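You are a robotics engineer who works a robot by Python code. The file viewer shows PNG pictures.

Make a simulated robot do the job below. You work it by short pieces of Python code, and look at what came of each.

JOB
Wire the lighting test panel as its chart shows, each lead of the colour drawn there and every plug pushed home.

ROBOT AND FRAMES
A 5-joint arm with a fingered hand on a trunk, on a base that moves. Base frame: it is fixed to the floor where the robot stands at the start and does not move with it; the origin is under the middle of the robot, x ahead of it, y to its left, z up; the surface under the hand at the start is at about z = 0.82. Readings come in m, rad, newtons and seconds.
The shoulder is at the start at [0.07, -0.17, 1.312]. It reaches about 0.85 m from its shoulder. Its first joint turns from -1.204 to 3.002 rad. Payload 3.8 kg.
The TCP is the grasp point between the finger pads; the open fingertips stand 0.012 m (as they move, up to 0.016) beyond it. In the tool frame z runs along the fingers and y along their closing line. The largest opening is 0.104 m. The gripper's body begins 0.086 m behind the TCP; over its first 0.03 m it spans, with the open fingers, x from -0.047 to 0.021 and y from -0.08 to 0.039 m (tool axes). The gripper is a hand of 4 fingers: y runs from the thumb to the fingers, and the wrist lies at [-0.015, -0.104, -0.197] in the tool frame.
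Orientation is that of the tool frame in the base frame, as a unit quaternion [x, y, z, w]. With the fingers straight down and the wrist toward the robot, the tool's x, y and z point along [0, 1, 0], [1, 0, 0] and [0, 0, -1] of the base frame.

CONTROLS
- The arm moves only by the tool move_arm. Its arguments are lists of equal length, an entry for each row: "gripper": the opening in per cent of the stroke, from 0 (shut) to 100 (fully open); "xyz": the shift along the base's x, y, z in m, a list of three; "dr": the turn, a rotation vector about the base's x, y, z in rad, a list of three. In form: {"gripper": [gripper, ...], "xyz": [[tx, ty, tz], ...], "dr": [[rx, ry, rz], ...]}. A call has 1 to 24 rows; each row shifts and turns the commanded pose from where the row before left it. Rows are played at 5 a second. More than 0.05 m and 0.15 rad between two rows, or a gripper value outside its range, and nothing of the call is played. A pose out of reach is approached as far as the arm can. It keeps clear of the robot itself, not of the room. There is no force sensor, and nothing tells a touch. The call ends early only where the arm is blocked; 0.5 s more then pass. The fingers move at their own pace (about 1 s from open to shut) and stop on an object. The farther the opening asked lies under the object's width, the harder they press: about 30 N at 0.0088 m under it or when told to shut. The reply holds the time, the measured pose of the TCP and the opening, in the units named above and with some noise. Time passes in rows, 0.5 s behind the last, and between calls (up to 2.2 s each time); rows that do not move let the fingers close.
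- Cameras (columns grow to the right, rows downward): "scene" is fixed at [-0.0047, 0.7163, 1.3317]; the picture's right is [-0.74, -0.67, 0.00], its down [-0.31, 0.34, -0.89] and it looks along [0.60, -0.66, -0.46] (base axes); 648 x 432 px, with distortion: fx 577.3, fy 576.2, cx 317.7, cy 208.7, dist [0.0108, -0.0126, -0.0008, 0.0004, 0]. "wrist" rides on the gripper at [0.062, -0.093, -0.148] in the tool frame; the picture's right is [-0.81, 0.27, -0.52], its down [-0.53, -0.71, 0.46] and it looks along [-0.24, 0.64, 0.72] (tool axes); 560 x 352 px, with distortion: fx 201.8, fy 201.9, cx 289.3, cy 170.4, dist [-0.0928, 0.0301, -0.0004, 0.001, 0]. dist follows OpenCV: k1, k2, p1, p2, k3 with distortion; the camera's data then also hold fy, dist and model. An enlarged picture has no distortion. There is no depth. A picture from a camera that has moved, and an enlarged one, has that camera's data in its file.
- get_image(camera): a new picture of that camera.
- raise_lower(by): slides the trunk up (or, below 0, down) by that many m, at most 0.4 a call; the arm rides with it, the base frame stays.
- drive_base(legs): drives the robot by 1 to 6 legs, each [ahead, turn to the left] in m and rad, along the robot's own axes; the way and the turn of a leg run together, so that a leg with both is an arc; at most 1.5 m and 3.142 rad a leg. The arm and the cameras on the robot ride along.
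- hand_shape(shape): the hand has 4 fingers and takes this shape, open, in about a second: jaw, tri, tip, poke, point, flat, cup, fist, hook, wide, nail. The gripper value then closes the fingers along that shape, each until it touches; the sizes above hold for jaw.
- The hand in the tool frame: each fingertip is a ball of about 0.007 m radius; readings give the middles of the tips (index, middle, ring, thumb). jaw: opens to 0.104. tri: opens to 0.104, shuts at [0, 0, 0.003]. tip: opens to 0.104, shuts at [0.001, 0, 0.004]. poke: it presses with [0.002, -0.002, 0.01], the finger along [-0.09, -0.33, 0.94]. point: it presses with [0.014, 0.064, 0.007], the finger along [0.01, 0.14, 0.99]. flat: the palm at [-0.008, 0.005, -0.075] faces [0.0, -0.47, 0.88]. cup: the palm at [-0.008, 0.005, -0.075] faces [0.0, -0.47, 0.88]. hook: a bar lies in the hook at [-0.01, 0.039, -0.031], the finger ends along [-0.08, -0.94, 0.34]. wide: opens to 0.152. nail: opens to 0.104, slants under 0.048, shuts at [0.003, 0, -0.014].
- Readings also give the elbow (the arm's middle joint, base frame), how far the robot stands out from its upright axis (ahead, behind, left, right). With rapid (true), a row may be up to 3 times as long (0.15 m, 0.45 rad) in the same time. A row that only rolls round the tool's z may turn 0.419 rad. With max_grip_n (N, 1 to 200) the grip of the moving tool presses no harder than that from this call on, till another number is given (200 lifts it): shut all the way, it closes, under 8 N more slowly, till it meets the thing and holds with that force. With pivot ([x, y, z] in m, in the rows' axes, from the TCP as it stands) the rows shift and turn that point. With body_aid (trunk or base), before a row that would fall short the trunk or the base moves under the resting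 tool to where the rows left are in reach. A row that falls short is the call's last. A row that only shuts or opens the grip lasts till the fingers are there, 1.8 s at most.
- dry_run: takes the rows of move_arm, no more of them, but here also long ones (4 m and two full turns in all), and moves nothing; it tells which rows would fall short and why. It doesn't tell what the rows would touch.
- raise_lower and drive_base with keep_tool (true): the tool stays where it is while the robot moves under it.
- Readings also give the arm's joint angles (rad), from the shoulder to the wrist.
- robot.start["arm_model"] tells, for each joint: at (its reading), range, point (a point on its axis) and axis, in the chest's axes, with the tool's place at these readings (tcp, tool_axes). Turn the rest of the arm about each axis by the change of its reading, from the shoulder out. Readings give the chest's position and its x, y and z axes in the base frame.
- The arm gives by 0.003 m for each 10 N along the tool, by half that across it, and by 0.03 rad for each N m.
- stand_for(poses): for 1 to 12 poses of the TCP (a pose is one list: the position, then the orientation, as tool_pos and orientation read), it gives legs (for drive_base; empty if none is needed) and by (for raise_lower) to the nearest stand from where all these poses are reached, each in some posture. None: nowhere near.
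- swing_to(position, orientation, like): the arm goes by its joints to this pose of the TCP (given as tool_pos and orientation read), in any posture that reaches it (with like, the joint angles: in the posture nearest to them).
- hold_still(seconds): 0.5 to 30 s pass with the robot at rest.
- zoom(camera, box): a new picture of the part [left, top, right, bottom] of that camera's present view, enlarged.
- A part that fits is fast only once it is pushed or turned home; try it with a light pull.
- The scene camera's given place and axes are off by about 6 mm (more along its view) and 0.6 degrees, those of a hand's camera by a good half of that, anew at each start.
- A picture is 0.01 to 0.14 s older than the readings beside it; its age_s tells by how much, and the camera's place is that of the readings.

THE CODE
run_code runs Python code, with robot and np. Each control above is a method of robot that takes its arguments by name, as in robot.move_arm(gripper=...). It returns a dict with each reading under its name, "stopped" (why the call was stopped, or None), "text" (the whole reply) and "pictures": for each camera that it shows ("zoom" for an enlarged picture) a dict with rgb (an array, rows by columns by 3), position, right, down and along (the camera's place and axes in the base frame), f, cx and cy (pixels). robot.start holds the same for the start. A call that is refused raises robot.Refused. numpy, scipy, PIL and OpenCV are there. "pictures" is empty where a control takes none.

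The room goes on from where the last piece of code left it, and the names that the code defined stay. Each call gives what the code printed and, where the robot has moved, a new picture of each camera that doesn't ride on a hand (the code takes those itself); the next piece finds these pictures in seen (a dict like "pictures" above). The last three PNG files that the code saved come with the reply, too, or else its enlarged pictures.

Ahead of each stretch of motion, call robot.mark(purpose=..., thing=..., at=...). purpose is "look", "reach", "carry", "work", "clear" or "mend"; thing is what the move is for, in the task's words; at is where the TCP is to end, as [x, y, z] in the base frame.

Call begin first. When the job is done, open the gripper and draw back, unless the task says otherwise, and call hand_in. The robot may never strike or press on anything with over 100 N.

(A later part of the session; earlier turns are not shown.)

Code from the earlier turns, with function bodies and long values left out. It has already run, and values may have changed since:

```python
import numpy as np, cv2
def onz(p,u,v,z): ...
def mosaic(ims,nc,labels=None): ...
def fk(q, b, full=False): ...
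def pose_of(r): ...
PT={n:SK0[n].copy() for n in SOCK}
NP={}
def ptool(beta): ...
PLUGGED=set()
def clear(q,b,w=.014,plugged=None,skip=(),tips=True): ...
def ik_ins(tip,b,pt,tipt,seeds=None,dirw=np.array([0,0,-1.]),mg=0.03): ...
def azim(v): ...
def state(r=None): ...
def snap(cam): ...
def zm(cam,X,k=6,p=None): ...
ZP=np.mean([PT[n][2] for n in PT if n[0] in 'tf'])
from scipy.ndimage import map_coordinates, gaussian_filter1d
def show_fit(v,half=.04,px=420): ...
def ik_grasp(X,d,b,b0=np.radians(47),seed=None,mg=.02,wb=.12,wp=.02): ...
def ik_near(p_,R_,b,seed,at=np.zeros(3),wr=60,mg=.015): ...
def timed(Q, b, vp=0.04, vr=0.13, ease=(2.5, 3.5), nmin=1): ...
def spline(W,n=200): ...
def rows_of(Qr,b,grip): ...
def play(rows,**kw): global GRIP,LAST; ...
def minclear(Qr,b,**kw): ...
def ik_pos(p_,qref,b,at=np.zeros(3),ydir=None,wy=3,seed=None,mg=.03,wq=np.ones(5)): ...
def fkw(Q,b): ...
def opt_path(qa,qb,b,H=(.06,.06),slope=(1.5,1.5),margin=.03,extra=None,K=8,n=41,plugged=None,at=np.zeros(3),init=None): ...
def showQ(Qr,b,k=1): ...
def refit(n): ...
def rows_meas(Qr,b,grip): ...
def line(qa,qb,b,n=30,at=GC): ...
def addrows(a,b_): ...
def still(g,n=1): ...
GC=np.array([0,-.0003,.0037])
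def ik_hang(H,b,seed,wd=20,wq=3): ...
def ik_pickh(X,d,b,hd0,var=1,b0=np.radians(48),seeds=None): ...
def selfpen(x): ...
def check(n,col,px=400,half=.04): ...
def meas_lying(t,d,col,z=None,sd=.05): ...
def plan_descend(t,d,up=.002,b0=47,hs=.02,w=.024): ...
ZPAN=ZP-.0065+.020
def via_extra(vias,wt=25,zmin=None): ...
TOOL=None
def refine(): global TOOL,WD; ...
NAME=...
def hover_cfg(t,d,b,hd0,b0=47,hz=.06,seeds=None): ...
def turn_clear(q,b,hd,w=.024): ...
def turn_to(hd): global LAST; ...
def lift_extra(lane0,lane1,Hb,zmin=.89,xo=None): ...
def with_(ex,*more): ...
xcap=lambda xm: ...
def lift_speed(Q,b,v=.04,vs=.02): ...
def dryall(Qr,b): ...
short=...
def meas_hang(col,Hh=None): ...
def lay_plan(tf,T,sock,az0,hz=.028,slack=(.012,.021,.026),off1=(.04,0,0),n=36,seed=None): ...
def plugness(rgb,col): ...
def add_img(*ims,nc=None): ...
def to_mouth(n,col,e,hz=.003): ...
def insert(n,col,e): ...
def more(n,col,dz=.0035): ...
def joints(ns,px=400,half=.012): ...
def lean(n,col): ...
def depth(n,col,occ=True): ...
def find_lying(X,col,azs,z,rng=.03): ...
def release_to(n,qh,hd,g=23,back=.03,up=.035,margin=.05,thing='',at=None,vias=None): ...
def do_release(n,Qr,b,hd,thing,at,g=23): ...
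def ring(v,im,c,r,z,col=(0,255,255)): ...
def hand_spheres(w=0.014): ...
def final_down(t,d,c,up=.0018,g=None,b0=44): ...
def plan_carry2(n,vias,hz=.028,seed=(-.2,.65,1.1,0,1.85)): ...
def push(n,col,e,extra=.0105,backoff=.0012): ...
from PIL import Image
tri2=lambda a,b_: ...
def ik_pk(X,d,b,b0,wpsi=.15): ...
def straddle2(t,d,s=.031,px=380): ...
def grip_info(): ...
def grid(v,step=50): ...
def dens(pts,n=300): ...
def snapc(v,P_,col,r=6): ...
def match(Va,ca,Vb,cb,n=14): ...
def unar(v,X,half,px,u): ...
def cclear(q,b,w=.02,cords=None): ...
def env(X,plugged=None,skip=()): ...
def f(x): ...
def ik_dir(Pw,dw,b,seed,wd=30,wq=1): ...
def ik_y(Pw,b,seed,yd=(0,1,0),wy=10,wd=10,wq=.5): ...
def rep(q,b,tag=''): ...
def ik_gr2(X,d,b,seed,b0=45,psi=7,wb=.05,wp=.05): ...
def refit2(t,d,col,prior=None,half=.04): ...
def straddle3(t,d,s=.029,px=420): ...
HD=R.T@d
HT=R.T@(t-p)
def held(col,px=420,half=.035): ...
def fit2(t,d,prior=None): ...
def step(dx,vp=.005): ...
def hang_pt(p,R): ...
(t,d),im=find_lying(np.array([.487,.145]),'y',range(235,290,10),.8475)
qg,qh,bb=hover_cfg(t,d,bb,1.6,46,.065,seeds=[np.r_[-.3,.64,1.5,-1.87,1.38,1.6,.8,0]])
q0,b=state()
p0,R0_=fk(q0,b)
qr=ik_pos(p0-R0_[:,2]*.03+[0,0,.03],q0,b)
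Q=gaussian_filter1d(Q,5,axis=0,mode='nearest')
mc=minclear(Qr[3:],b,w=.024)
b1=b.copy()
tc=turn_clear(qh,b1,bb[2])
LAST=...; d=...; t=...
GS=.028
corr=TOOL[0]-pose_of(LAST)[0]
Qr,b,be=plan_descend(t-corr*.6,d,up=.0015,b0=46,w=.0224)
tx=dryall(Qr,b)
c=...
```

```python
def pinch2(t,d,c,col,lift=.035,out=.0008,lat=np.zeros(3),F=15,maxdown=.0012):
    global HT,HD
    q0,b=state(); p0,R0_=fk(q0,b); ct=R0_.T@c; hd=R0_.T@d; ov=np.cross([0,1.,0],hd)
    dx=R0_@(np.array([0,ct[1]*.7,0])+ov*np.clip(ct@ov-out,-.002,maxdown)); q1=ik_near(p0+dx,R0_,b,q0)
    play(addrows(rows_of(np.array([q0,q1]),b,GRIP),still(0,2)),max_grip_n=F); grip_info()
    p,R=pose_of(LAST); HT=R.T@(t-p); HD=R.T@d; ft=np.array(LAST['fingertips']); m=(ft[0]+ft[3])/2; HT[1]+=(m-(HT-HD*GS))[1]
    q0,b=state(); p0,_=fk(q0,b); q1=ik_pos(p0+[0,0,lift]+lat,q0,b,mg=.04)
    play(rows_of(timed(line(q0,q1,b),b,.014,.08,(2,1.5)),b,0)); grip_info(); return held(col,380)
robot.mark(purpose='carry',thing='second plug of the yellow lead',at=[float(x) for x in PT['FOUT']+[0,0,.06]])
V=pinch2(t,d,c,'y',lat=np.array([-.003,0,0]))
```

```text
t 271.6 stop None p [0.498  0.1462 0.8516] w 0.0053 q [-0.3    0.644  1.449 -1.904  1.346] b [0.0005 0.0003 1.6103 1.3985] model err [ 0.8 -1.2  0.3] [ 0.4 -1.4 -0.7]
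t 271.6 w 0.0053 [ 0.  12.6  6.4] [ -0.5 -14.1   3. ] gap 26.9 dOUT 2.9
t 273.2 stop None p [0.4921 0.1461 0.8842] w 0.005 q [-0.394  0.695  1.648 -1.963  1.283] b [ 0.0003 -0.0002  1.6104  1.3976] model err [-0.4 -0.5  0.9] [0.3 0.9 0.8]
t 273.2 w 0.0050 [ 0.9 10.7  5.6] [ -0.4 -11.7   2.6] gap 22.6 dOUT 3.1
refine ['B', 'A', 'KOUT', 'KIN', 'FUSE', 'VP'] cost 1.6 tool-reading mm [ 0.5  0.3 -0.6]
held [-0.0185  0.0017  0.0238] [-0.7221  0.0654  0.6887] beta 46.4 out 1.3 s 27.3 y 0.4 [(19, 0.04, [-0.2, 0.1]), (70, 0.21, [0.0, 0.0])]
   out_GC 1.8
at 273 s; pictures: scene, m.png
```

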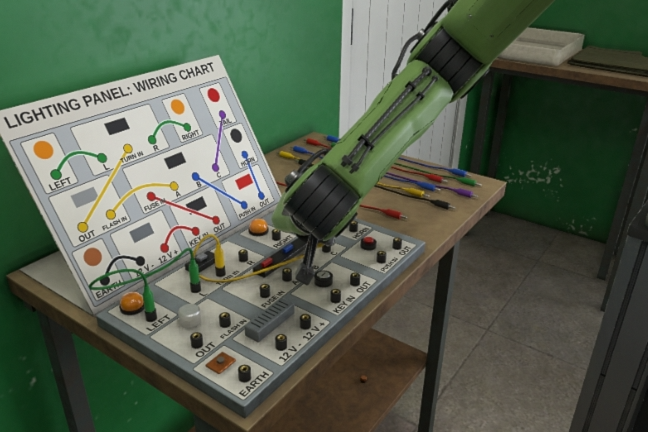

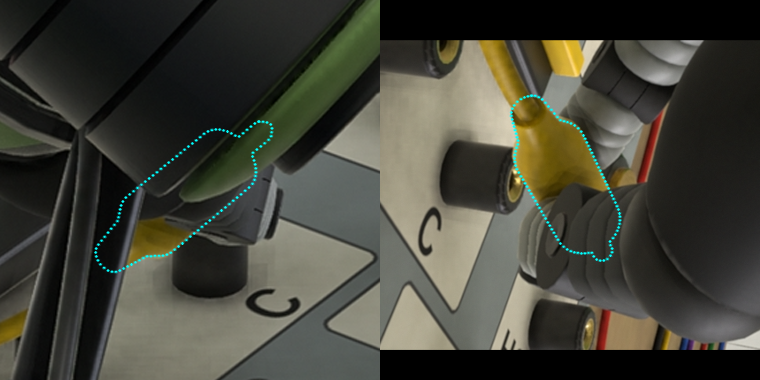

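```python
HD[1]=.02; HD/=np.linalg.norm(HD)
q0,b=state(); o=ik_ins(PT['FOUT']+[0,0,.028],b,HD,HT,[np.array([-.5,.85,1.3,.1,1.97])]); q1=o.x
Q=opt_path(q0,q1,b,H=(.05,.05),slope=(1,1),margin=.04,K=9,extra=via_extra([(.35,np.array([.475,.23,.955])),(.7,np.array([.47,.34,.965]))],30)); QC=Q
Qr=timed(Q,b,.035,.14,(2,3)); pp,Rr,_=fkw(Qr,b); print(np.c_[pp,Qr,Rr@HD,Rr[:,:,1]].round(2)[::2]); print(dryall(Qr,b),minclear(Qr,b))
k=int(np.argmin(np.abs(fkw(Q,b)[0][:,1]-.31))); Qr=timed(Q[:k+1],b,.035,.14,(2,2)); play(rows_of(Qr,b,0)); grip_info()
X=np.array([.53,.29,.94]); Image.fromarray(mosaic([zm('scene',X,2.2)['rgb'],snap('wrist')['rgb']],2)).save('m.png')
```

```text
[[ 0.49  0.15  0.88 -0.39  0.7   1.65 -1.96  1.28  0.09 -0.99  0.05  1.    0.07 -0.01]
 [ 0.49  0.16  0.9  -0.47  0.74  1.78 -1.92  1.32  0.19 -0.98 -0.03  0.99  0.17  0.  ]
 [ 0.49  0.19  0.93 -0.6   0.85  2.   -1.8   1.4   0.39 -0.9  -0.19  0.93  0.37  0.04]
 [ 0.48  0.24  0.95 -0.71  1.01  2.13 -1.62  1.5   0.57 -0.75 -0.33  0.82  0.56  0.08]
 [ 0.47  0.29  0.96 -0.79  1.18  2.13 -1.33  1.63  0.68 -0.56 -0.47  0.69  0.71  0.11]
 [ 0.47  0.34  0.95 -0.8   1.27  2.   -0.95  1.76  0.65 -0.39 -0.65  0.61  0.78  0.11]
 [ 0.48  0.37  0.93 -0.76  1.24  1.81 -0.56  1.88  0.5  -0.28 -0.82  0.61  0.78  0.08]
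 [ 0.48  0.39  0.92 -0.7   1.15  1.61 -0.2   1.97  0.28 -0.17 -0.94  0.65  0.76  0.04]
 [ 0.48  0.39  0.91 -0.62  1.05  1.42  0.1   2.05  0.08 -0.05 -1.    0.67  0.74 -0.01]
 [ 0.48  0.39  0.91 -0.59  1.01  1.35  0.21  2.08 -0.    0.   -1.    0.68  0.73 -0.02]]
every row is in reach (0, 19, (0.0204, 'B', [0.001, 0.014, 0.004]))
t 276.2 stop None p [0.472  0.311  0.9563] w 0.0071 q [-0.792  1.218  2.1   -1.215  1.658] b [ 0.0003 -0.0003  1.6104  1.3976] model err [-0.4 -0.4  0.7] [0.5 1.2 0. ]
t 276.2 w 0.0071 [ 0.9 10.7  5.6] [ -0.4 -11.7   2.6] gap 22.6 dOUT 3.1
at 276 s; pictures: scene, m.png
```

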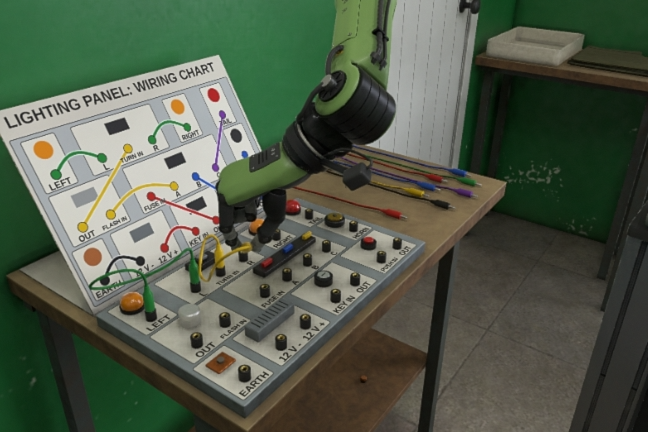

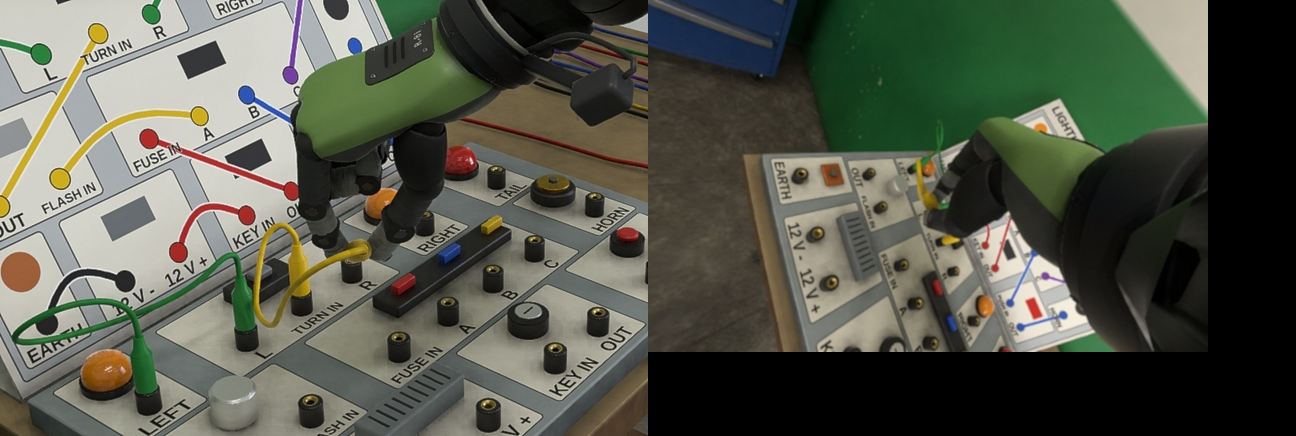

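```python
Qr=timed(QC[k:],b,.03,.13,(2,3)); play(rows_of(Qr,b,0)); grip_info(); e=check('FOUT','y',380); add_img(zm('scene',np.array([.53,.35,.90]),2.8)['rgb'])
```

```text
t 279.0 stop None p [0.483  0.3904 0.9141] w 0.0048 q [-0.593  1.014  1.354  0.202  2.086] b [ 0.0003 -0.0002  1.6104  1.3976] model err [-0.9 -0.8  0.2] [ 0.5 -0.3 -0.2]
t 279.0 w 0.0048 [ 0.9 10.7  5.6] [  0.4 -11.2   3. ] gap 22.1 dOUT 2.3
refine ['FLASH', 'EARTH'] cost 1.6 tool-reading mm [1.1 0.7 0.5]
held [-0.0174  0.0012  0.0238] [-0.7093  0.019   0.7047] beta 45.2 out 1.1 s 26.5 y 0.9 [(94, 0.1, [-0.4, 0.5]), (74, 0.07, [0.1, -0.2])]
tip-FOUT [-0.2  1.8 30.3] dir [-0.014  0.011 -1.   ] tips [0.0009, 0.0107, 0.0056] [0.0004, -0.0112, 0.003]
at 279 s; pictures: scene, m.png
```

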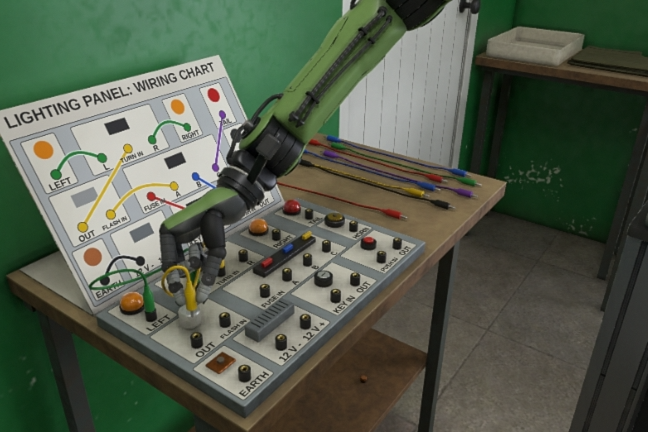

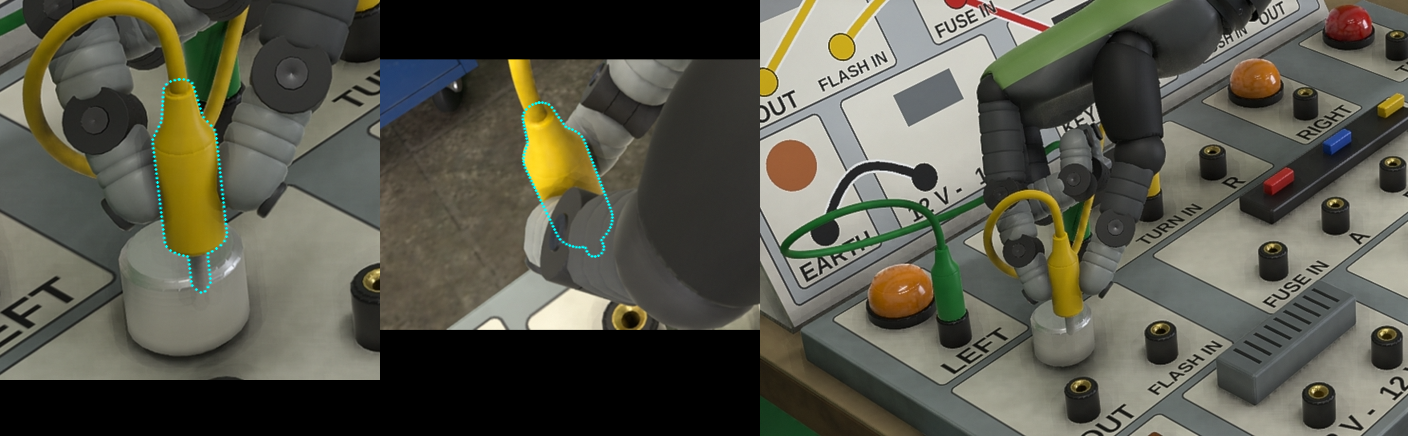

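```python
q0,b=state(); o=ik_ins(PT['FOUT']-[0,0,.0134],b,HD,HT,[q0]); print(clear(o.x,b,.012,skip=['FOUT']))
play(still(0,1),max_grip_n=18) if False else None
r=insert('FOUT','y',e); print(r)
```

```text
(0.0074, 'can', [-0.028, 0.025, -0.037])
t 280.3 stop None p [0.4844 0.3905 0.8863] w 0.0048 q [-0.534  0.911  1.323  0.124  2.025] b [ 0.0003 -0.0002  1.6104  1.3976] model err [0.3 0.5 0.3] [-1.1 -0.8  0.9]
refine ['FLASH', 'EARTH'] cost 0.7 tool-reading mm [ 0.1 -0.8  0.2]
held [-0.0176  0.0013  0.0229] [-0.7222  0.0257  0.6912] beta 46.3 out 0.9 s 26.1 y 0.8 [(92, 0.08, [-0.3, 0.4]), (69, 0.13, [0.1, -0.2])]
tip-FOUT [ 1.4 -0.2  2.6] dir [ 0.017 -0.006 -1.   ] tips [0.0009, 0.0107, 0.0056] [0.0004, -0.0112, 0.003]
t 282.3 stop None p [0.4835 0.3888 0.8661] w 0.0061 q [-0.473  0.829  1.257  0.115  1.983] b [-0.0002 -0.0028  1.6097  1.399 ] model err [-0.8  1.1  0.9] [ 1.7 -0.5  0.3]
FOUT depth mm 13.42 lean [ 0.025 -0.032] [(99, 0.11, [0.0, -0.0])]
hand moved 20.3 of 26.5 [0.0051, 0.0101, 0.0048] [0.0048, -0.0107, 0.0023]
t 283.2 stop None p [0.4823 0.3893 0.8685] w 0.0052 q [-0.492  0.848  1.278  0.12   1.991] b [0.0007 0.0003 1.6109 1.3977] model err [-0.4 -0.9 -0.8] [-1.   3.2  0.7]
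FOUT depth mm 13.36 lean [ 0.024 -0.027] [(94, 0.09, [0.0, -0.0])]
0.013357020809242282
at 283 s; pictures: scene, m.png
```

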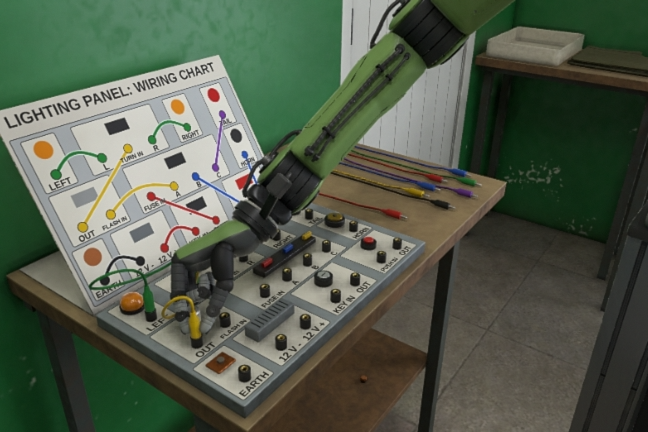

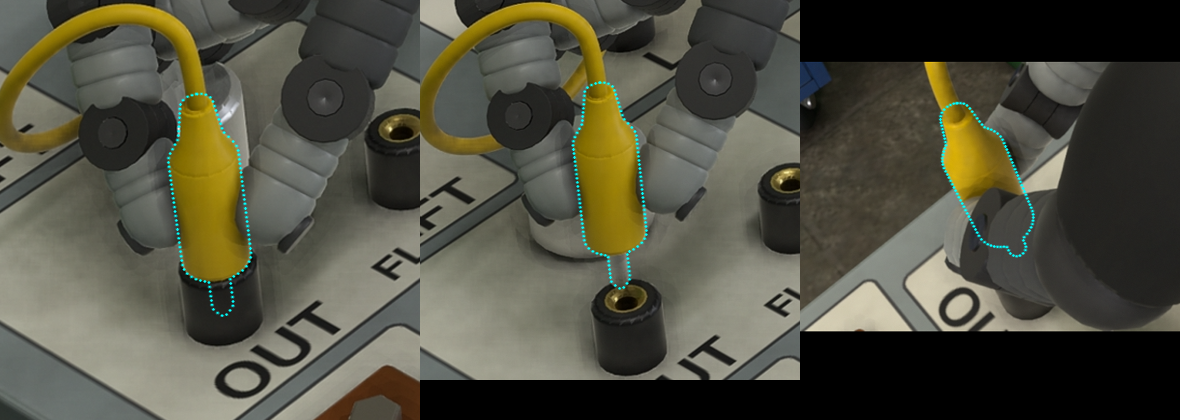

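```python
PLUGGED.add('FOUT'); hd_=ptool(np.radians(50)); ht_=GC+hd_*.030
def ins_info(n,hd,z,pl,beta=50,s=.030):
    hd_=ptool(np.radians(beta)); bb=np.array([0,0,hd,z]); o=ik_ins(PT[n]-[0,0,.0134],bb,hd_,GC+hd_*s,[np.array([0,.3,1.3,-.3,1.4]),np.array([-.6,1.,1.4,.2,1.9])],mg=.05)
    if o.cost>1 or selfpen(o.x)>0: return 'x'
    c=clear(o.x,bb,.012,plugged=set(pl),skip=[n]); return '%d:%.0f%s'%(azim(fk(o.x,bb)[1][:,2]),c[0]*1000,c[1])
P0=['L','LEFT','TURN','FOUT']
for n,pl in (('R',[]),('R',['RIGHT']),('RIGHT',['R']),('EARTH',[]),('EARTH',['VM']),('VM',['EARTH']),('FLASH',[]),('FLASH',['FUSE']),('FUSE',['A']),('FUSE',['FLASH']),('VP',['KIN']),('KIN',['KOUT']),('KOUT',['PIN']),('B',['C']),('C',['HORN']),('PIN',['POUT'])):
    print(n,pl,[ins_info(n,hd,1.38,P0+pl) for hd in (.3,.6,.9,1.2,1.5,1.7)])
X=np.array([.38,.2,.8]); v=zm('scene',X,1.8); Image.fromarray(grid(v)).save('m.png')
```

```text
R [] ['x', '77:20RIGHT', '83:21fuses', '104:20lampR', '132:24panel', '139:24panel']
R ['RIGHT'] ['x', '77:-9RIGHT', '83:-4RIGHT', '104:5RIGHT', '132:14RIGHT', '139:16RIGHT']
RIGHT ['R'] ['x', '72:14lampR', '83:13lampR', '113:14lampR', '134:10lampR', 'x']
EARTH [] ['x', 'x', 'x', '107:13batt', '126:18batt', '149:7FOUT']
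EARTH ['VM'] ['x', 'x', 'x', '107:-2VM', '126:5VM', '149:7FOUT']
VM ['EARTH'] ['x', 'x', '97:9batt', '108:9batt', '137:9batt', '159:10batt']
FLASH [] ['x', 'x', '93:19can', '102:18can', '129:11TURN', '149:-5L']
FLASH ['FUSE'] ['x', 'x', '93:3FUSE', '102:5FUSE', '129:11TURN', '149:-5L']
FUSE ['A'] ['x', 'x', '90:-9A', '108:-6A', '141:-4A', '156:4TURN']
FUSE ['FLASH'] ['x', 'x', '90:13fuses', '108:11fuses', '141:15fuses', '156:4TURN']
VP ['KIN'] ['x', 'x', '95:-2KIN', '111:3KIN', '145:10batt', '165:10batt']
KIN ['KOUT'] ['x', 'x', '94:-9KOUT', '120:0KOUT', '154:3KOUT', '170:10KOUT']
KOUT ['PIN'] ['x', 'x', '96:1PIN', '128:10PIN', '159:19key', '171:15key2']
B ['C'] ['x', '77:-12C', '90:-9C', '122:-1C', '149:-0C', '158:5C']
C ['HORN'] ['x', '75:-10HORN', '93:3HORN', '128:13HORN', '150:12fuses', '156:12fuses']
PIN ['POUT'] ['x', '78:-12POUT', '104:-7POUT', '138:-5POUT', '161:7POUT', '170:10POUT']
at 283 s; pictures: m.png
```

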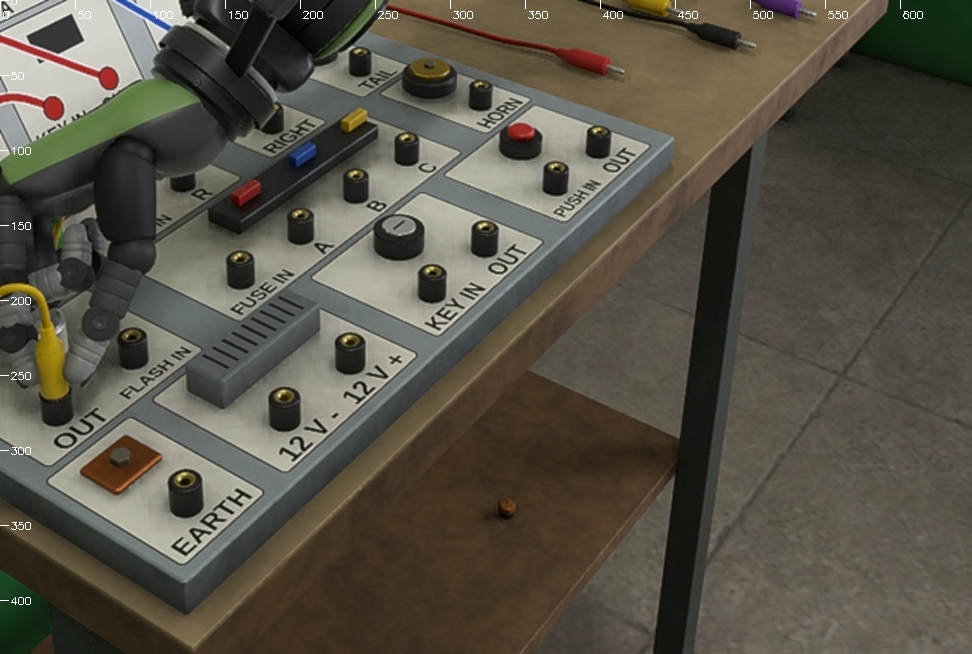

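```python
E=np.array([onz(v,u[0]/1.5,u[1]/1.5,.8196) for u in ((194,647),(474,366),(740,113),(870,0))]); print(E)
print('panel',[onz(v,u[0]/1.5,u[1]/1.5,ZPAN).round(3) for u in ((184,582),(674,137))])
print('leg R',[onz(v,735/1.5,160/1.5,z).round(3) for z in (.79,.77)],[onz(v,675/1.5,650/1.5,z).round(3) for z in (.1,.2)],'shelf',[onz(v,680/1.5,440/1.5,z).round(3) for z in (.25,.3,.35,.4)])
fe=np.polyfit(E[:,1],E[:,0],1); print(fe)
for n,zg in (('EARTH',.63),('VP',.63),('KOUT',.63),('PIN',.63),('POUT',.63),('FLASH',.71),('B',.71)):
    y=PT[n][1]+.02; tip=np.array([np.polyval(fe,y)-.02,y,zg-.03]); out=[]
    for z in (1.38,1.28,1.18):
        s_=''
        for hd in (.6,.9,1.2,1.5):
            bb=np.array([0,0,hd,z]); o=ik_ins(tip,bb,hd_,ht_,[np.array([0,.3,1.3,-.3,1.4]),np.array([-.6,1.,1.4,.2,1.9])],mg=.05)
            s_+=' x' if o.cost>1 or selfpen(o.x)>0 else ' %.1f:%d/%.0f'%(hd,azim(fk(o.x,bb)[1][:,2]),clear(o.x,bb,.02)[0]*1000)
        out.append('z%.2f'%z+s_)
    print(n,tip.round(3),' | '.join(out))
```

```text
[[ 0.3484  0.4285  0.8196]
 [ 0.3769  0.2148  0.8196]
 [ 0.4115 -0.1003  0.8196]
 [ 0.4282 -0.3138  0.8196]]
panel [array([0.362, 0.42 , 0.84 ]), array([ 0.409, -0.016,  0.84 ])]
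leg R [array([ 0.406, -0.091,  0.79 ]), array([ 0.421, -0.121,  0.77 ])] [array([ 0.499, -0.282,  0.1  ]), array([ 0.458, -0.201,  0.2  ])] shelf [array([ 0.578, -0.387,  0.25 ]), array([ 0.551, -0.336,  0.3  ]), array([ 0.524, -0.285,  0.35 ]), array([ 0.497, -0.235,  0.4  ])]
[-0.1078  0.3974]
EARTH [0.333 0.411 0.6  ] z1.38 x x x x | z1.28 x x 1.2:111/-4 1.5:122/-13 | z1.18 x x 1.2:111/-4 1.5:124/-17
VP [0.346 0.295 0.6  ] z1.38 x x x x | z1.28 x 0.9:97/8 1.2:110/-2 1.5:127/-26 | z1.18 x x 1.2:111/-2 1.5:135/-54
KOUT [0.358 0.175 0.6  ] z1.38 x x x x | z1.28 x 0.9:95/10 1.2:112/-1 1.5:131/-40 | z1.18 x 0.9:96/9 1.2:119/-7 1.5:148/-55
PIN [0.367 0.101 0.6  ] z1.38 x x x x | z1.28 x 0.9:95/10 1.2:114/-16 1.5:133/-44 | z1.18 x 0.9:99/5 1.2:127/-23 1.5:152/-50
POUT [0.372 0.051 0.6  ] z1.38 x x x x | z1.28 0.6:78/22 0.9:96/10 1.2:115/-4 1.5:132/-41 | z1.18 0.6:79/22 0.9:103/4 1.2:131/-37 1.5:152/-49
FLASH [0.338 0.364 0.68 ] z1.38 x 0.9:101/-6 1.2:110/-14 1.5:123/-36 | z1.28 x x 1.2:111/-14 1.5:127/-42 | z1.18 x x 1.2:110/-14 1.5:135/-54
B [0.357 0.185 0.68 ] z1.38 x 0.9:95/-5 1.2:111/-13 1.5:129/-45 | z1.28 x 0.9:95/-5 1.2:116/-19 1.5:143/-58 | z1.18 x 0.9:96/-6 1.2:132/-52 1.5:171/-58
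at 283 s; pictures: none, as the robot has not moved
```

```python
GS=.030; vv=refit('g2'); t,d=NP['g2']; q0,b=state()
for z in (1.40,1.37,1.34):
    bb=b.copy(); bb[3]=z; print(z); qg,qh,bb=hover_cfg(t,d,bb,.6,44,.06,seeds=[np.r_[.4,.55,.6,-1.8,1.55,h_,.8,0] for h_ in (.3,.7)])
Image.fromarray(show_fit(vv,.07,500)).save('m.png'); add_img(zm('scene',np.array([.66,-.24,.826]),3)['rgb'])
print({k:(v[0].round(3),round(azim(v[1]))) for k,v in NP.items()}); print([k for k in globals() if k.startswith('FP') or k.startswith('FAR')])
```

```text
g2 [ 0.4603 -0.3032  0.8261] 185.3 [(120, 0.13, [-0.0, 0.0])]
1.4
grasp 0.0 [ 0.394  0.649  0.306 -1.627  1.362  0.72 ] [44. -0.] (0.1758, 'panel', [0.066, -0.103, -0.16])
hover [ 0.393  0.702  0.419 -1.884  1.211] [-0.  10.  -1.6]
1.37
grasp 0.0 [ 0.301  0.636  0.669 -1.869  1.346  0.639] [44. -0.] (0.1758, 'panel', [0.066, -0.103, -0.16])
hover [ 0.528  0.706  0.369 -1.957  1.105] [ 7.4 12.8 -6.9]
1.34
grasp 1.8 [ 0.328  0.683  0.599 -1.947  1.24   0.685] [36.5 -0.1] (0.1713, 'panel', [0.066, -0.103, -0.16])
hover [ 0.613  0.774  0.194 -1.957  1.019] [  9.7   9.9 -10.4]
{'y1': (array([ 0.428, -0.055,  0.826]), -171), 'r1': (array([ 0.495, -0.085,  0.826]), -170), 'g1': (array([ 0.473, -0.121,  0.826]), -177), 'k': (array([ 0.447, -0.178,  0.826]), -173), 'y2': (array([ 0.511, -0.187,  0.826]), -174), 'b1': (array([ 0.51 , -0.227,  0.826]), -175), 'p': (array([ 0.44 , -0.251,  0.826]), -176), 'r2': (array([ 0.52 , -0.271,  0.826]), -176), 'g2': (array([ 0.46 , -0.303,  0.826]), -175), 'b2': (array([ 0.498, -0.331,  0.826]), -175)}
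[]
at 283 s; pictures: m.png
```

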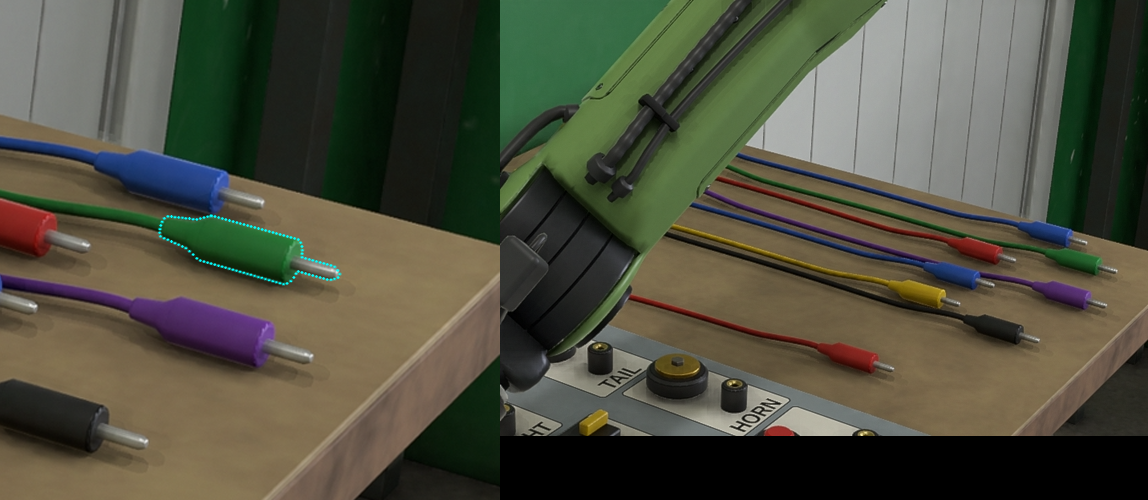

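```python
qg,qh,bb=hover_cfg(t,d,b,.6,46,.06,seeds=[np.r_[.4,.55,.6,-1.8,1.55,.7,.8,0]])
def leave_and_turn(n,qg,bb,thing,at,hz=.15,g=21,back=.035,up=.035,go=True,vias=None):
    q0,b=state(); p0,R0_=fk(q0,b); pg,Rg=fk(qg,bb)
    qs=ik_pos(pg*[.97,.97,1]+[0,0,hz],qg,bb,ydir=Rg[:,1],wy=2,mg=.06); qr=ik_pos(p0-R0_[:,2]*back+[0,0,up],q0,b)
    Q=opt_path(qr,qs,b,H=(.06,.0),slope=(1.5,0),margin=.06,extra=with_(short,lambda t,Q,p,R:selfpen(Q)*60)); Q=np.r_[spline([q0,qr],30),Q[1:]]; Q=gaussian_filter1d(Q,5,axis=0,mode='nearest'); Q[0]=q0; Q[-1]=qs
    Qr=timed(Q,b,[.02,.045,.045,.045,.045,.045],.145,(2,3)); tx=dryall(Qr,b); mc=minclear(Qr[3:],b,w=.024); tc=turn_clear(qs,b,bb[2]); showQ(Qr,b,3); print(len(Qr),tx,mc,tc)
    ok='every row' in tx and mc[2][0]>.012 and tc[0]>.02
    if ok and go:
        robot.mark(purpose='clear',thing='plug in socket '+NAME[n],at=[float(x) for x in fk(Qr[3],b)[0]]); play(still(g))
        robot.mark(purpose='reach',thing=thing,at=[float(x) for x in at]); play(rows_meas(Qr,b,g))
        if abs(bb[2]-b[2])>.012: turn_to(bb[2])
    return ok
ok=leave_and_turn('FOUT',qg,bb,'near plug of the second green lead',t-d*GS)
if ok: Image.fromarray(mosaic([zm('scene',np.array([.54,.35,.88]),3)['rgb'],joints(['FOUT','TURN'],218)],2)).save('m.png')
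```

```text
grasp 0.0 [ 0.335  0.625  0.503 -1.719  1.386  0.668] [46. -0.] (0.1774, 'panel', [0.066, -0.103, -0.16])
hover [ 0.352  0.679  0.59  -1.957  1.237] [ 0.2  9.4 -1.4]
[[ 0.483  0.39   0.869 -0.492  0.848  1.278  0.12   1.991]
 [ 0.499  0.377  0.91  -0.612  1.032  1.295  0.284  2.015]
 [ 0.492  0.385  0.946 -0.657  1.167  1.313  0.442  1.756]
 [ 0.469  0.403  0.969 -0.627  1.197  1.349  0.548  1.391]
 [ 0.436  0.424  0.992 -0.579  1.184  1.404  0.645  1.007]
 [ 0.409  0.447  1.016 -0.518  1.139  1.451  0.711  0.598]
 [ 0.436  0.472  1.015 -0.452  1.076  1.413  0.668  0.175]
 [ 0.55   0.459  0.968 -0.425  1.056  1.235  0.482 -0.045]
 [ 0.667  0.405  0.937 -0.413  1.062  1.047  0.295 -0.126]
 [ 0.772  0.323  0.932 -0.398  1.074  0.855  0.115 -0.161]
 [ 0.855  0.222  0.953 -0.366  1.088  0.65  -0.061 -0.173]
 [ 0.907  0.108  0.994 -0.276  1.098  0.398 -0.234 -0.17 ]
 [ 0.89   0.137  0.97   0.09   1.046  0.16  -0.23  -0.188]
 [ 0.858  0.265  0.95   0.334  0.981  0.153 -0.16  -0.22 ]
 [ 0.82   0.391  0.962  0.536  0.912  0.185 -0.138 -0.257]
 [ 0.772  0.51   0.997  0.721  0.833  0.239 -0.182 -0.302]
 [ 0.711  0.615  1.05   0.9    0.741  0.308 -0.309 -0.353]
 [ 0.632  0.698  1.117  1.082  0.635  0.39  -0.56  -0.403]
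 [ 0.543  0.699  1.154  1.243  0.551  0.439 -1.06  -0.39 ]
 [ 0.529  0.609  1.113  1.242  0.589  0.374 -1.397 -0.278]
 [ 0.53   0.503  1.069  1.171  0.659  0.282 -1.627 -0.139]
 [ 0.529  0.393  1.033  1.046  0.727  0.189 -1.799  0.014]
 [ 0.523  0.278  0.999  0.846  0.771  0.115 -1.916  0.18 ]
 [ 0.518  0.216  0.98   0.705  0.773  0.095 -1.947  0.267]]
70 would fall short: row 8, 9, 10, 11, 13, 17, 18, 19, 20, 21, 22, 23, 24 (row 8: the arm can't take that pose from this posture; short by 0.122 m and 0.367 rad; another posture of the arm reaches the last pose; with body_aid the robot looks for a place from which the rows are in reach) (29, 67, (-0.0248, 'chart', [-0.026, -0.022, -0.108])) (0.0495, 'TURN', [0.008, 0.032, -0.078])
at 283 s; pictures: scene
```

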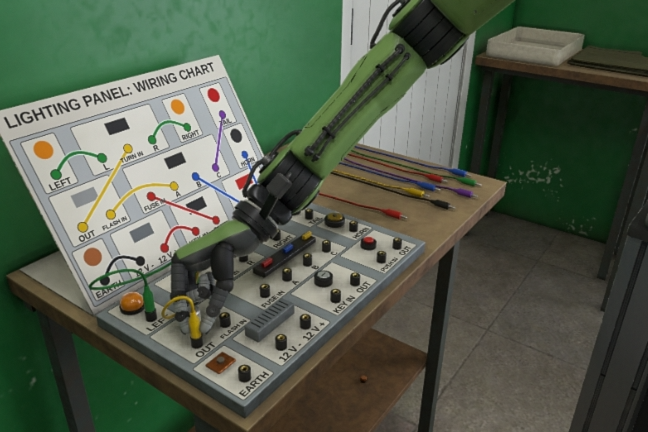

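```python
def leave(n,hd,thing,at,g=21,back=.035,up=.03,zt=.985,qn=None,frac=.25,go=True):
    q0,b=state(); p0,R0_=fk(q0,b); qr=ik_pos(p0-R0_[:,2]*back+[0,0,up*.3],q0,b); pr=fk(qr,b)[0]
    rad=np.linalg.norm(pr[:2]); ps=np.r_[pr[:2]*min(1,.58/rad),zt]; qs=ik_pos(ps,qr if qn is None else qr+(qn-qr)*frac,b,mg=.06)
    Qr=timed(spline([q0,qr,qs]),b,[.018,.035,.04],.14,(2,2.5)); tx=dryall(Qr,b); mc=minclear(Qr[3:],b,w=.024); tc=turn_clear(qs,b,hd); showQ(Qr,b,2); print(len(Qr),tx,mc,tc,selfpen(Qr).max())
    ok='every row' in tx and mc[2][0]>.01 and tc[0]>.02
    if ok and go:
        robot.mark(purpose='clear',thing='plug in socket '+NAME[n],at=[float(x) for x in ps]); play(still(g)); play(rows_meas(Qr,b,g))
        robot.mark(purpose='reach',thing=thing,at=[float(x) for x in at])
        if abs(hd-b[2])>.012: turn_to(hd)
    return ok
def path_to(qh,H=(.0,.05),margin=.05,v=.045):
    q0,b=state(); Q=opt_path(q0,qh,b,H=H,slope=(1,1.2),margin=margin,extra=with_(short,lambda t,Q,p,R:selfpen(Q)*60)); Qr=timed(Q,b,v,.145,(2,3)); tx=dryall(Qr,b); mc=minclear(Qr,b,w=.024); showQ(Qr,b,3); print(len(Qr),tx,mc)
    return Qr,b,'every row' in tx and mc[2][0]>.012 and len(Qr)<32
ok=leave('FOUT',bb[2],'near plug of the second green lead',t-d*GS,qn=qh)
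if ok:
    Image.fromarray(mosaic([zm('scene',np.array([.54,.35,.88]),3)['rgb'],joints(['FOUT','TURN'],218)],2)).save('m.png')
    q0,b=state(); o=ik_grasp(t-d*GS+[0,0,.002],d,b,np.radians(46),seed=qg,mg=.04); qg=o.x[:5]; pg,Rg=fk(qg,b); qh=ik_pos(pg+[0,0,.055],qg,b,ydir=Rg[:,1],wy=4,mg=.05); print(o.x)
    Qr,b,ok=path_to(qh)
```

```text
[[ 0.485  0.388  0.872 -0.503  0.863  1.281  0.129  1.993]
 [ 0.498  0.373  0.899 -0.61   1.007  1.308  0.224  2.01 ]
 [ 0.491  0.362  0.935 -0.715  1.167  1.311  0.431  2.005]
 [ 0.473  0.352  0.97  -0.77   1.275  1.282  0.682  1.973]
 [ 0.465  0.346  0.985 -0.787  1.313  1.267  0.786  1.958]]
10 every row is in reach (0, 7, (0.017, 'FOUT', [0.001, 0.018, 0.004])) (0.0864, 'FOUT', [0.001, 0.018, 0.004]) 0.0
t 284.7 stop None p [0.4825 0.3886 0.8688] w 0.0228 q [-0.494  0.846  1.278  0.122  1.991] b [0.0004 0.0001 1.6103 1.398 ] model err [0.8 0.1 0.1] [-0.2  0.8  0.9]
t 287.0 stop None p [0.465  0.3464 0.9833] w 0.0229 q [-0.787  1.312  1.272  0.775  1.955] b [0.0005 0.0001 1.6104 1.398 ] model err [-0.1 -0.1 -0.8] [-2.1  0.7  1.7]
t 289.9 stop None p [ 0.5518 -0.1782  0.9834] w 0.0229 q [-0.787  1.311  1.271  0.777  1.955] b [0.0005 0.0002 0.6583 1.398 ] model err [-0.  -0.6 -0.6] [-1.6  3.9 -2.9]
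[ 0.3257  0.6209  0.535  -1.7293  1.3939  0.8148 -0.0003]
[[ 0.552 -0.178  0.984 -0.787  1.311  1.271  0.777  1.955]
 [ 0.58  -0.181  0.959 -0.812  1.363  1.385  0.449  1.812]
 [ 0.612 -0.196  0.938 -0.794  1.361  1.574 -0.107  1.58 ]
 [ 0.622 -0.228  0.935 -0.655  1.195  1.723 -0.704  1.34 ]
 [ 0.608 -0.266  0.936 -0.425  0.987  1.727 -1.239  1.131]
 [ 0.579 -0.293  0.932 -0.178  0.843  1.56  -1.641  0.97 ]
 [ 0.546 -0.312  0.928  0.048  0.769  1.242 -1.889  0.904]
 [ 0.508 -0.309  0.903  0.248  0.702  0.827 -1.968  1.08 ]
 [ 0.493 -0.301  0.886  0.334  0.669  0.631 -1.953  1.264]]
25 every row is in reach (24, 25, (0.0557, 'table', [0.001, 0.018, 0.004]))
at 290 s; pictures: scene, m.png
```

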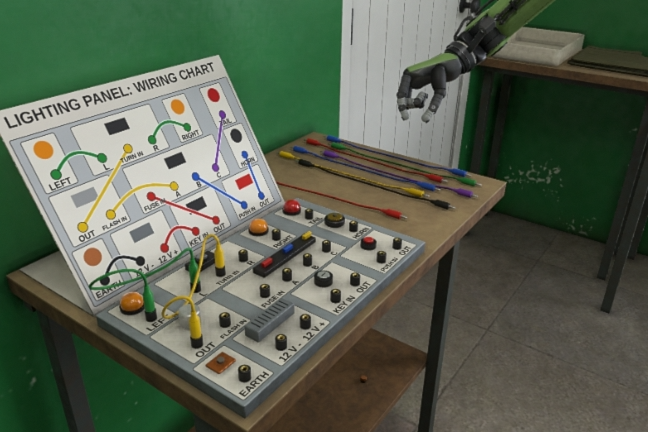

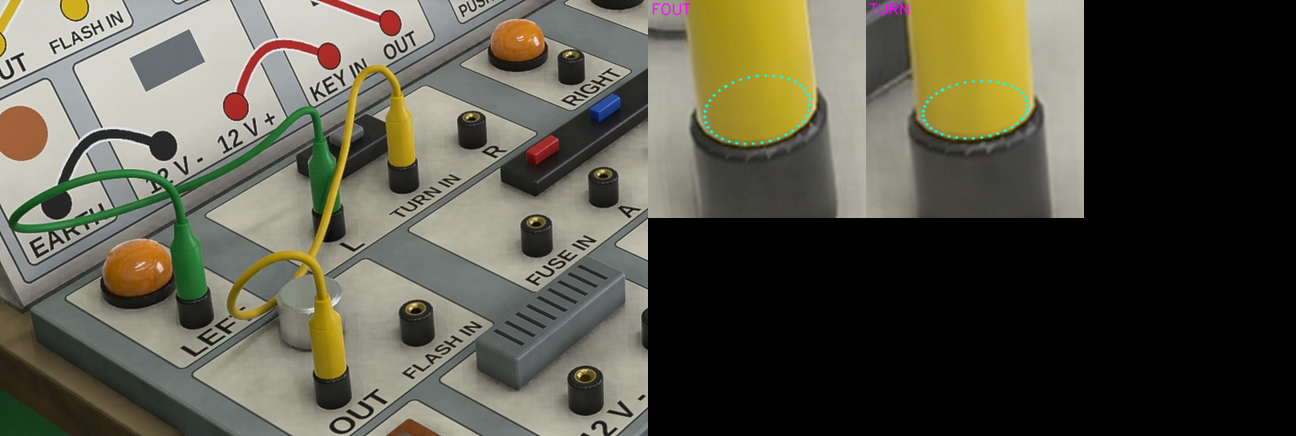

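```python
play(rows_meas(Qr,b,21)); t,d=NP['g2']; refine(); t,d=meas_lying(t,d,'g',z=ZP)
Qr,b,be=plan_descend(t,d,up=.0015,b0=46,w=.0224); print(dryall(Qr,b))
```

```text
t 295.7 stop None p [ 0.4929 -0.3011  0.8863] w 0.0229 q [ 0.333  0.67   0.632 -1.953  1.257] b [ 0.0003 -0.0001  0.6591  1.3978] model err [ 0.2 -0.4  0.4] [0.6 1.  2.1]
refine [] cost 0.6 tool-reading mm [-0.6  0.9 -0.9]
lying [ 0.46   -0.3028  0.8262] az -172.8 el -0.9 moved [-0.3  0.4  0.1] [(121, 0.15, [0.0, -0.0]), (70, 0.05, [-0.2, 0.1])]
grasp 0.0 [ 0.2866  0.6181  0.6082 -1.7517  1.3873] [45.8409  0.0041] (0.1843, 'chart', [0.066, -0.103, -0.16])
rot at 2cm [-0.3106  3.0133 -0.1069]
every row is in reach
at 296 s; pictures: scene, m.png
```

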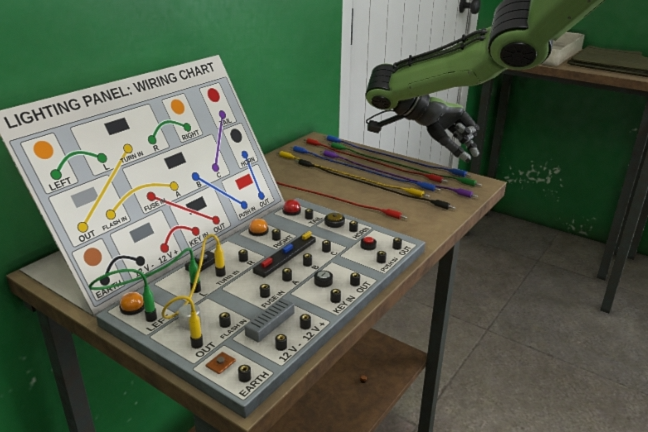

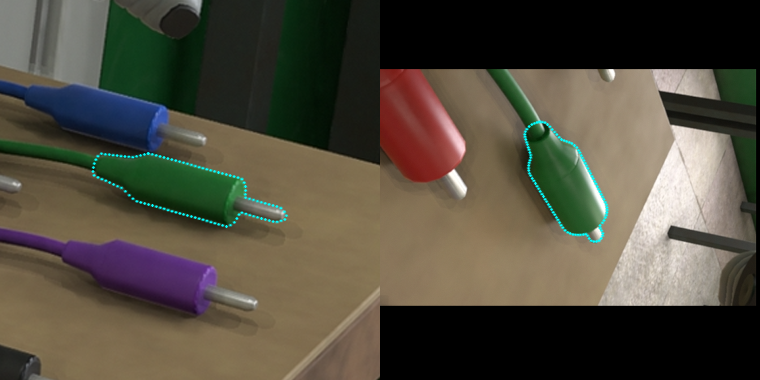

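```python
play(rows_meas(Qr,b,21)); c=straddle3(t,d,GS)
```

```text
t 297.4 stop None p [ 0.4921 -0.2973  0.8311] w 0.0213 q [ 0.286  0.616  0.613 -1.756  1.393] b [ 0.0004 -0.0004  0.6592  1.399 ] model err [-0.4  0.3 -0.8] [-3.6 -0.3 -1.1]
refine [] cost 0.4 tool-reading mm [-0.1 -0.5 -0.6]
plug - GC: along -0.2 y 1.3 out 1.2 dir in tool [-0.719  0.003  0.695] w 0.0213 [[0.0002, 0.018, 0.0039], [-0.0001, -0.0187, 0.0033]]
at 297 s; pictures: scene, m.png
```

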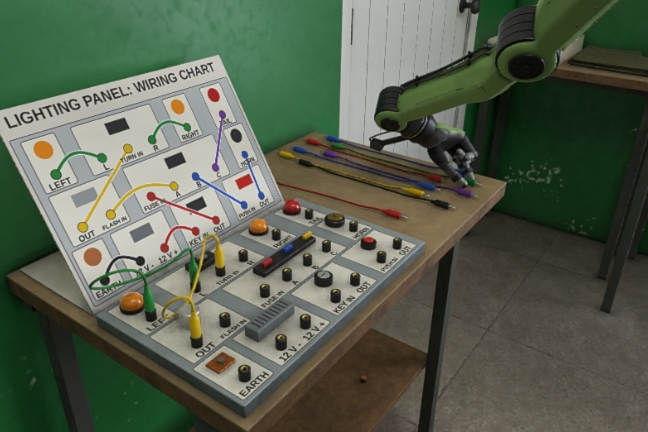

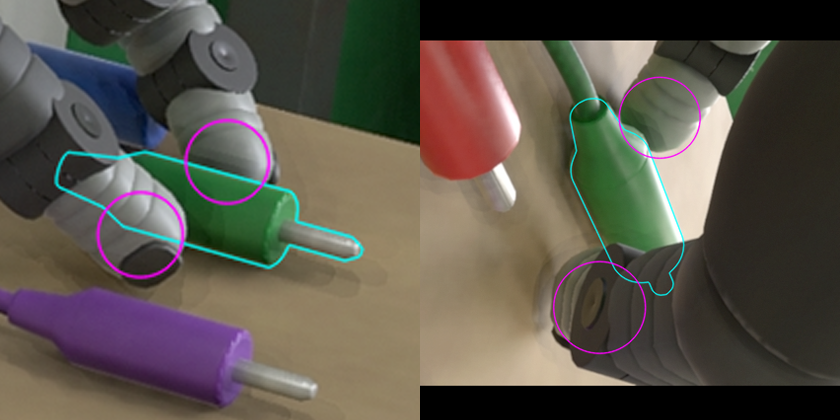

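```python
robot.mark(purpose='carry',thing='second green lead to socket R',at=[float(x) for x in PT['R']+[0,0,.06]])
V=pinch2(t,d,c,'g',F=16,lat=np.array([.006,0,0]))
v=zm('scene',np.array([.75,-.25,.826]),4); add_img(grid(v)[:,:,:][::3,::3].repeat(2,0).repeat(2,1)) if False else add_img(v['rgb'])
```

```text
t 298.4 stop None p [ 0.4926 -0.3     0.8316] w 0.0023 q [ 0.283  0.618  0.614 -1.758  1.395] b [ 0.0001 -0.0004  0.659   1.399 ] model err [ 1.3 -0.4 -0.9] [ 1.1 -0.9  1.4]
t 298.4 w 0.0023 [ 0.2 12.1  5.1] [  0.1 -10.8   3.4] gap 23.0 dOUT 1.3
t 300.2 stop None p [ 0.4978 -0.2987  0.8661] w 0.0026 q [ 0.33   0.653  0.614 -1.88   1.372] b [ 0.0007 -0.0006  0.6591  1.399 ] model err [-1.1  1.2 -1.5] [-0.5  0.8 -1. ]
t 300.2 w 0.0026 [ 0.9 11.1  5.1] [  0.1 -10.4   2.8] gap 21.6 dOUT 2.2
refine [] cost 0.4 tool-reading mm [ 0.8 -0.2 -0. ]
held [-0.0201  0.0011  0.0258] [-0.7266  0.0114  0.6869] beta 46.6 out 1.7 s 30.0 y 0.4 [(49, 0.08, [-0.3, 0.6]), (49, 0.13, [0.2, -0.0])]
   out_GC 2.2
at 300 s; pictures: scene, m.png
```

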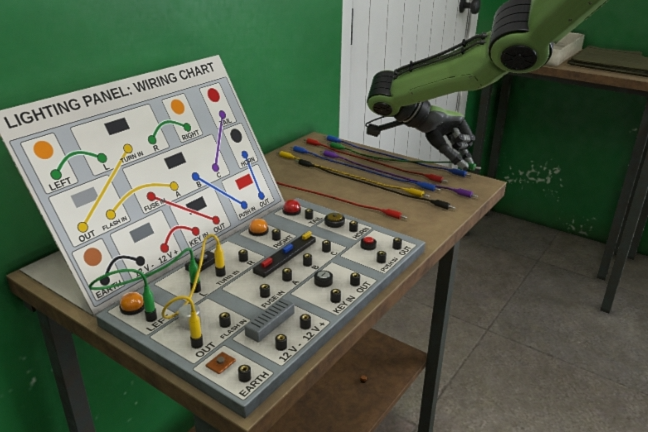

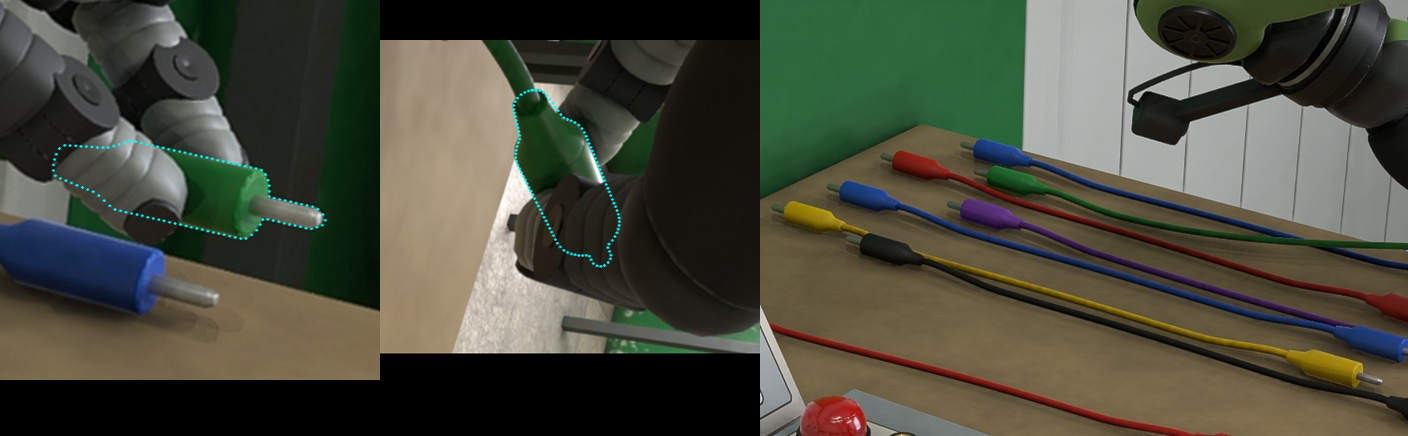

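```python
HK=.45; HL=.343; HD[1]=0; HD/=np.linalg.norm(HD)
def plan_lift(t,d,Hb,seeds,xm=.62):
    q0,b=state(); best=None
    for sd in seeds:
        o=ik_hang(Hb,b,np.array(sd),wd=10,wq=.7); c=o.cost+selfpen(o.x)*1e3
        if best is None or c<best[0]: best=(c,o.x)
    qT=best[1]; rep(qT,b,'end %.1f'%best[0])
    ex=with_(lift_extra(t,t-d*.38,Hb,zmin=.89),xcap(xm),lambda t_,Q,p,R:np.maximum(0,p[:,2]-1.225)*60)
    lane=t-d*(xm-t[0]); qm=ik_hang(np.r_[lane[:2],.86],b,(q0+qT)/2,wd=1,wq=3).x; rep(qm,b,'mid')
    Q=opt_path(q0,qT,b,H=(0,0),slope=(0,0),margin=.05,K=10,extra=ex,init=np.r_[np.linspace(q0,qm,20),np.linspace(qm,qT,20)[1:]])
    pp,Rr,_=fkw(Q,b); H=hang_pt(pp,Rr); k=int(np.argmax(H[:,2]>.868)); print(np.c_[pp,H,Q,Rr@HD].round(2)[::15],'split',k); return Q,b,k
Hb=np.array([.45,.075,.878]); Q,b,k=plan_lift(t,d,Hb,[[-.8,1.48,1.65,.65,2.1],[-.4,1.2,2.0,-.3,2.2]]); Qr=timed(Q[:k+1],b,lift_speed(Q[:k+1],b),.14,(2,3)); print(len(Qr),dryall(Qr,b),minclear(Qr,b))
```

```text
end 0.1 [0.496 0.064 1.143] [-0.62  1.78  1.98  0.32  2.31] d [-0.  0. -1.] y [0.71 0.7  0.  ] (0.2632, 'chart')
mid [ 0.637 -0.297  1.217] [-0.61  1.62  2.06 -1.87  0.41] d [ 0.28 -0.59  0.76] y [ 0.96  0.2  -0.2 ] (0.3136, 'chart')
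[[ 0.5  -0.3   0.87  0.55 -0.3   0.53  0.33  0.65  0.61 -1.88  1.37 -1.   -0.05  0.05]
 [ 0.52 -0.3   0.89  0.57 -0.29  0.56  0.21  0.7   0.91 -1.94  1.28 -0.97 -0.24  0.  ]
 [ 0.54 -0.31  0.93  0.59 -0.29  0.6   0.09  0.76  1.19 -1.96  1.21 -0.9  -0.42 -0.04]
 [ 0.56 -0.32  0.97  0.6  -0.29  0.64 -0.04  0.85  1.45 -1.97  1.15 -0.8  -0.6  -0.06]
 [ 0.57 -0.32  1.02  0.61 -0.29  0.69 -0.17  0.97  1.66 -1.98  1.12 -0.66 -0.75 -0.03]
 [ 0.58 -0.32  1.07  0.62 -0.29  0.74 -0.29  1.12  1.84 -1.98  1.11 -0.52 -0.86  0.04]
 [ 0.6  -0.31  1.13  0.63 -0.27  0.79 -0.39  1.28  1.97 -1.98  1.12 -0.37 -0.92  0.12]
 [ 0.61 -0.28  1.17  0.63 -0.24  0.84 -0.46  1.44  2.11 -1.98  1.16 -0.2  -0.96  0.18]
 [ 0.62 -0.23  1.21  0.63 -0.18  0.87 -0.5   1.57  2.27 -1.96  1.24 -0.01 -0.99  0.16]
 [ 0.61 -0.17  1.22  0.62 -0.12  0.89 -0.5   1.67  2.4  -1.88  1.34  0.2  -0.98  0.08]
 [ 0.61 -0.1   1.22  0.6  -0.05  0.89 -0.5   1.73  2.47 -1.68  1.46  0.42 -0.9  -0.08]
 [ 0.61 -0.04  1.21  0.58  0.01  0.89 -0.48  1.77  2.46 -1.4   1.59  0.59 -0.76 -0.28]
 [ 0.6   0.02  1.2   0.56  0.06  0.89 -0.47  1.79  2.41 -1.08  1.75  0.66 -0.56 -0.49]
 [ 0.58  0.06  1.19  0.54  0.09  0.89 -0.47  1.8   2.33 -0.74  1.91  0.63 -0.36 -0.69]
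 [ 0.56  0.08  1.18  0.51  0.11  0.89 -0.48  1.81  2.22 -0.38  2.06  0.49 -0.17 -0.85]
 [ 0.53  0.08  1.16  0.48  0.1   0.89 -0.53  1.8   2.1  -0.01  2.2   0.26 -0.04 -0.96]] split 120
18 every row is in reach (0, 18, (0.0374, 'table', [0.0, -0.014, 0.003]))
at 300 s; pictures: scene
```

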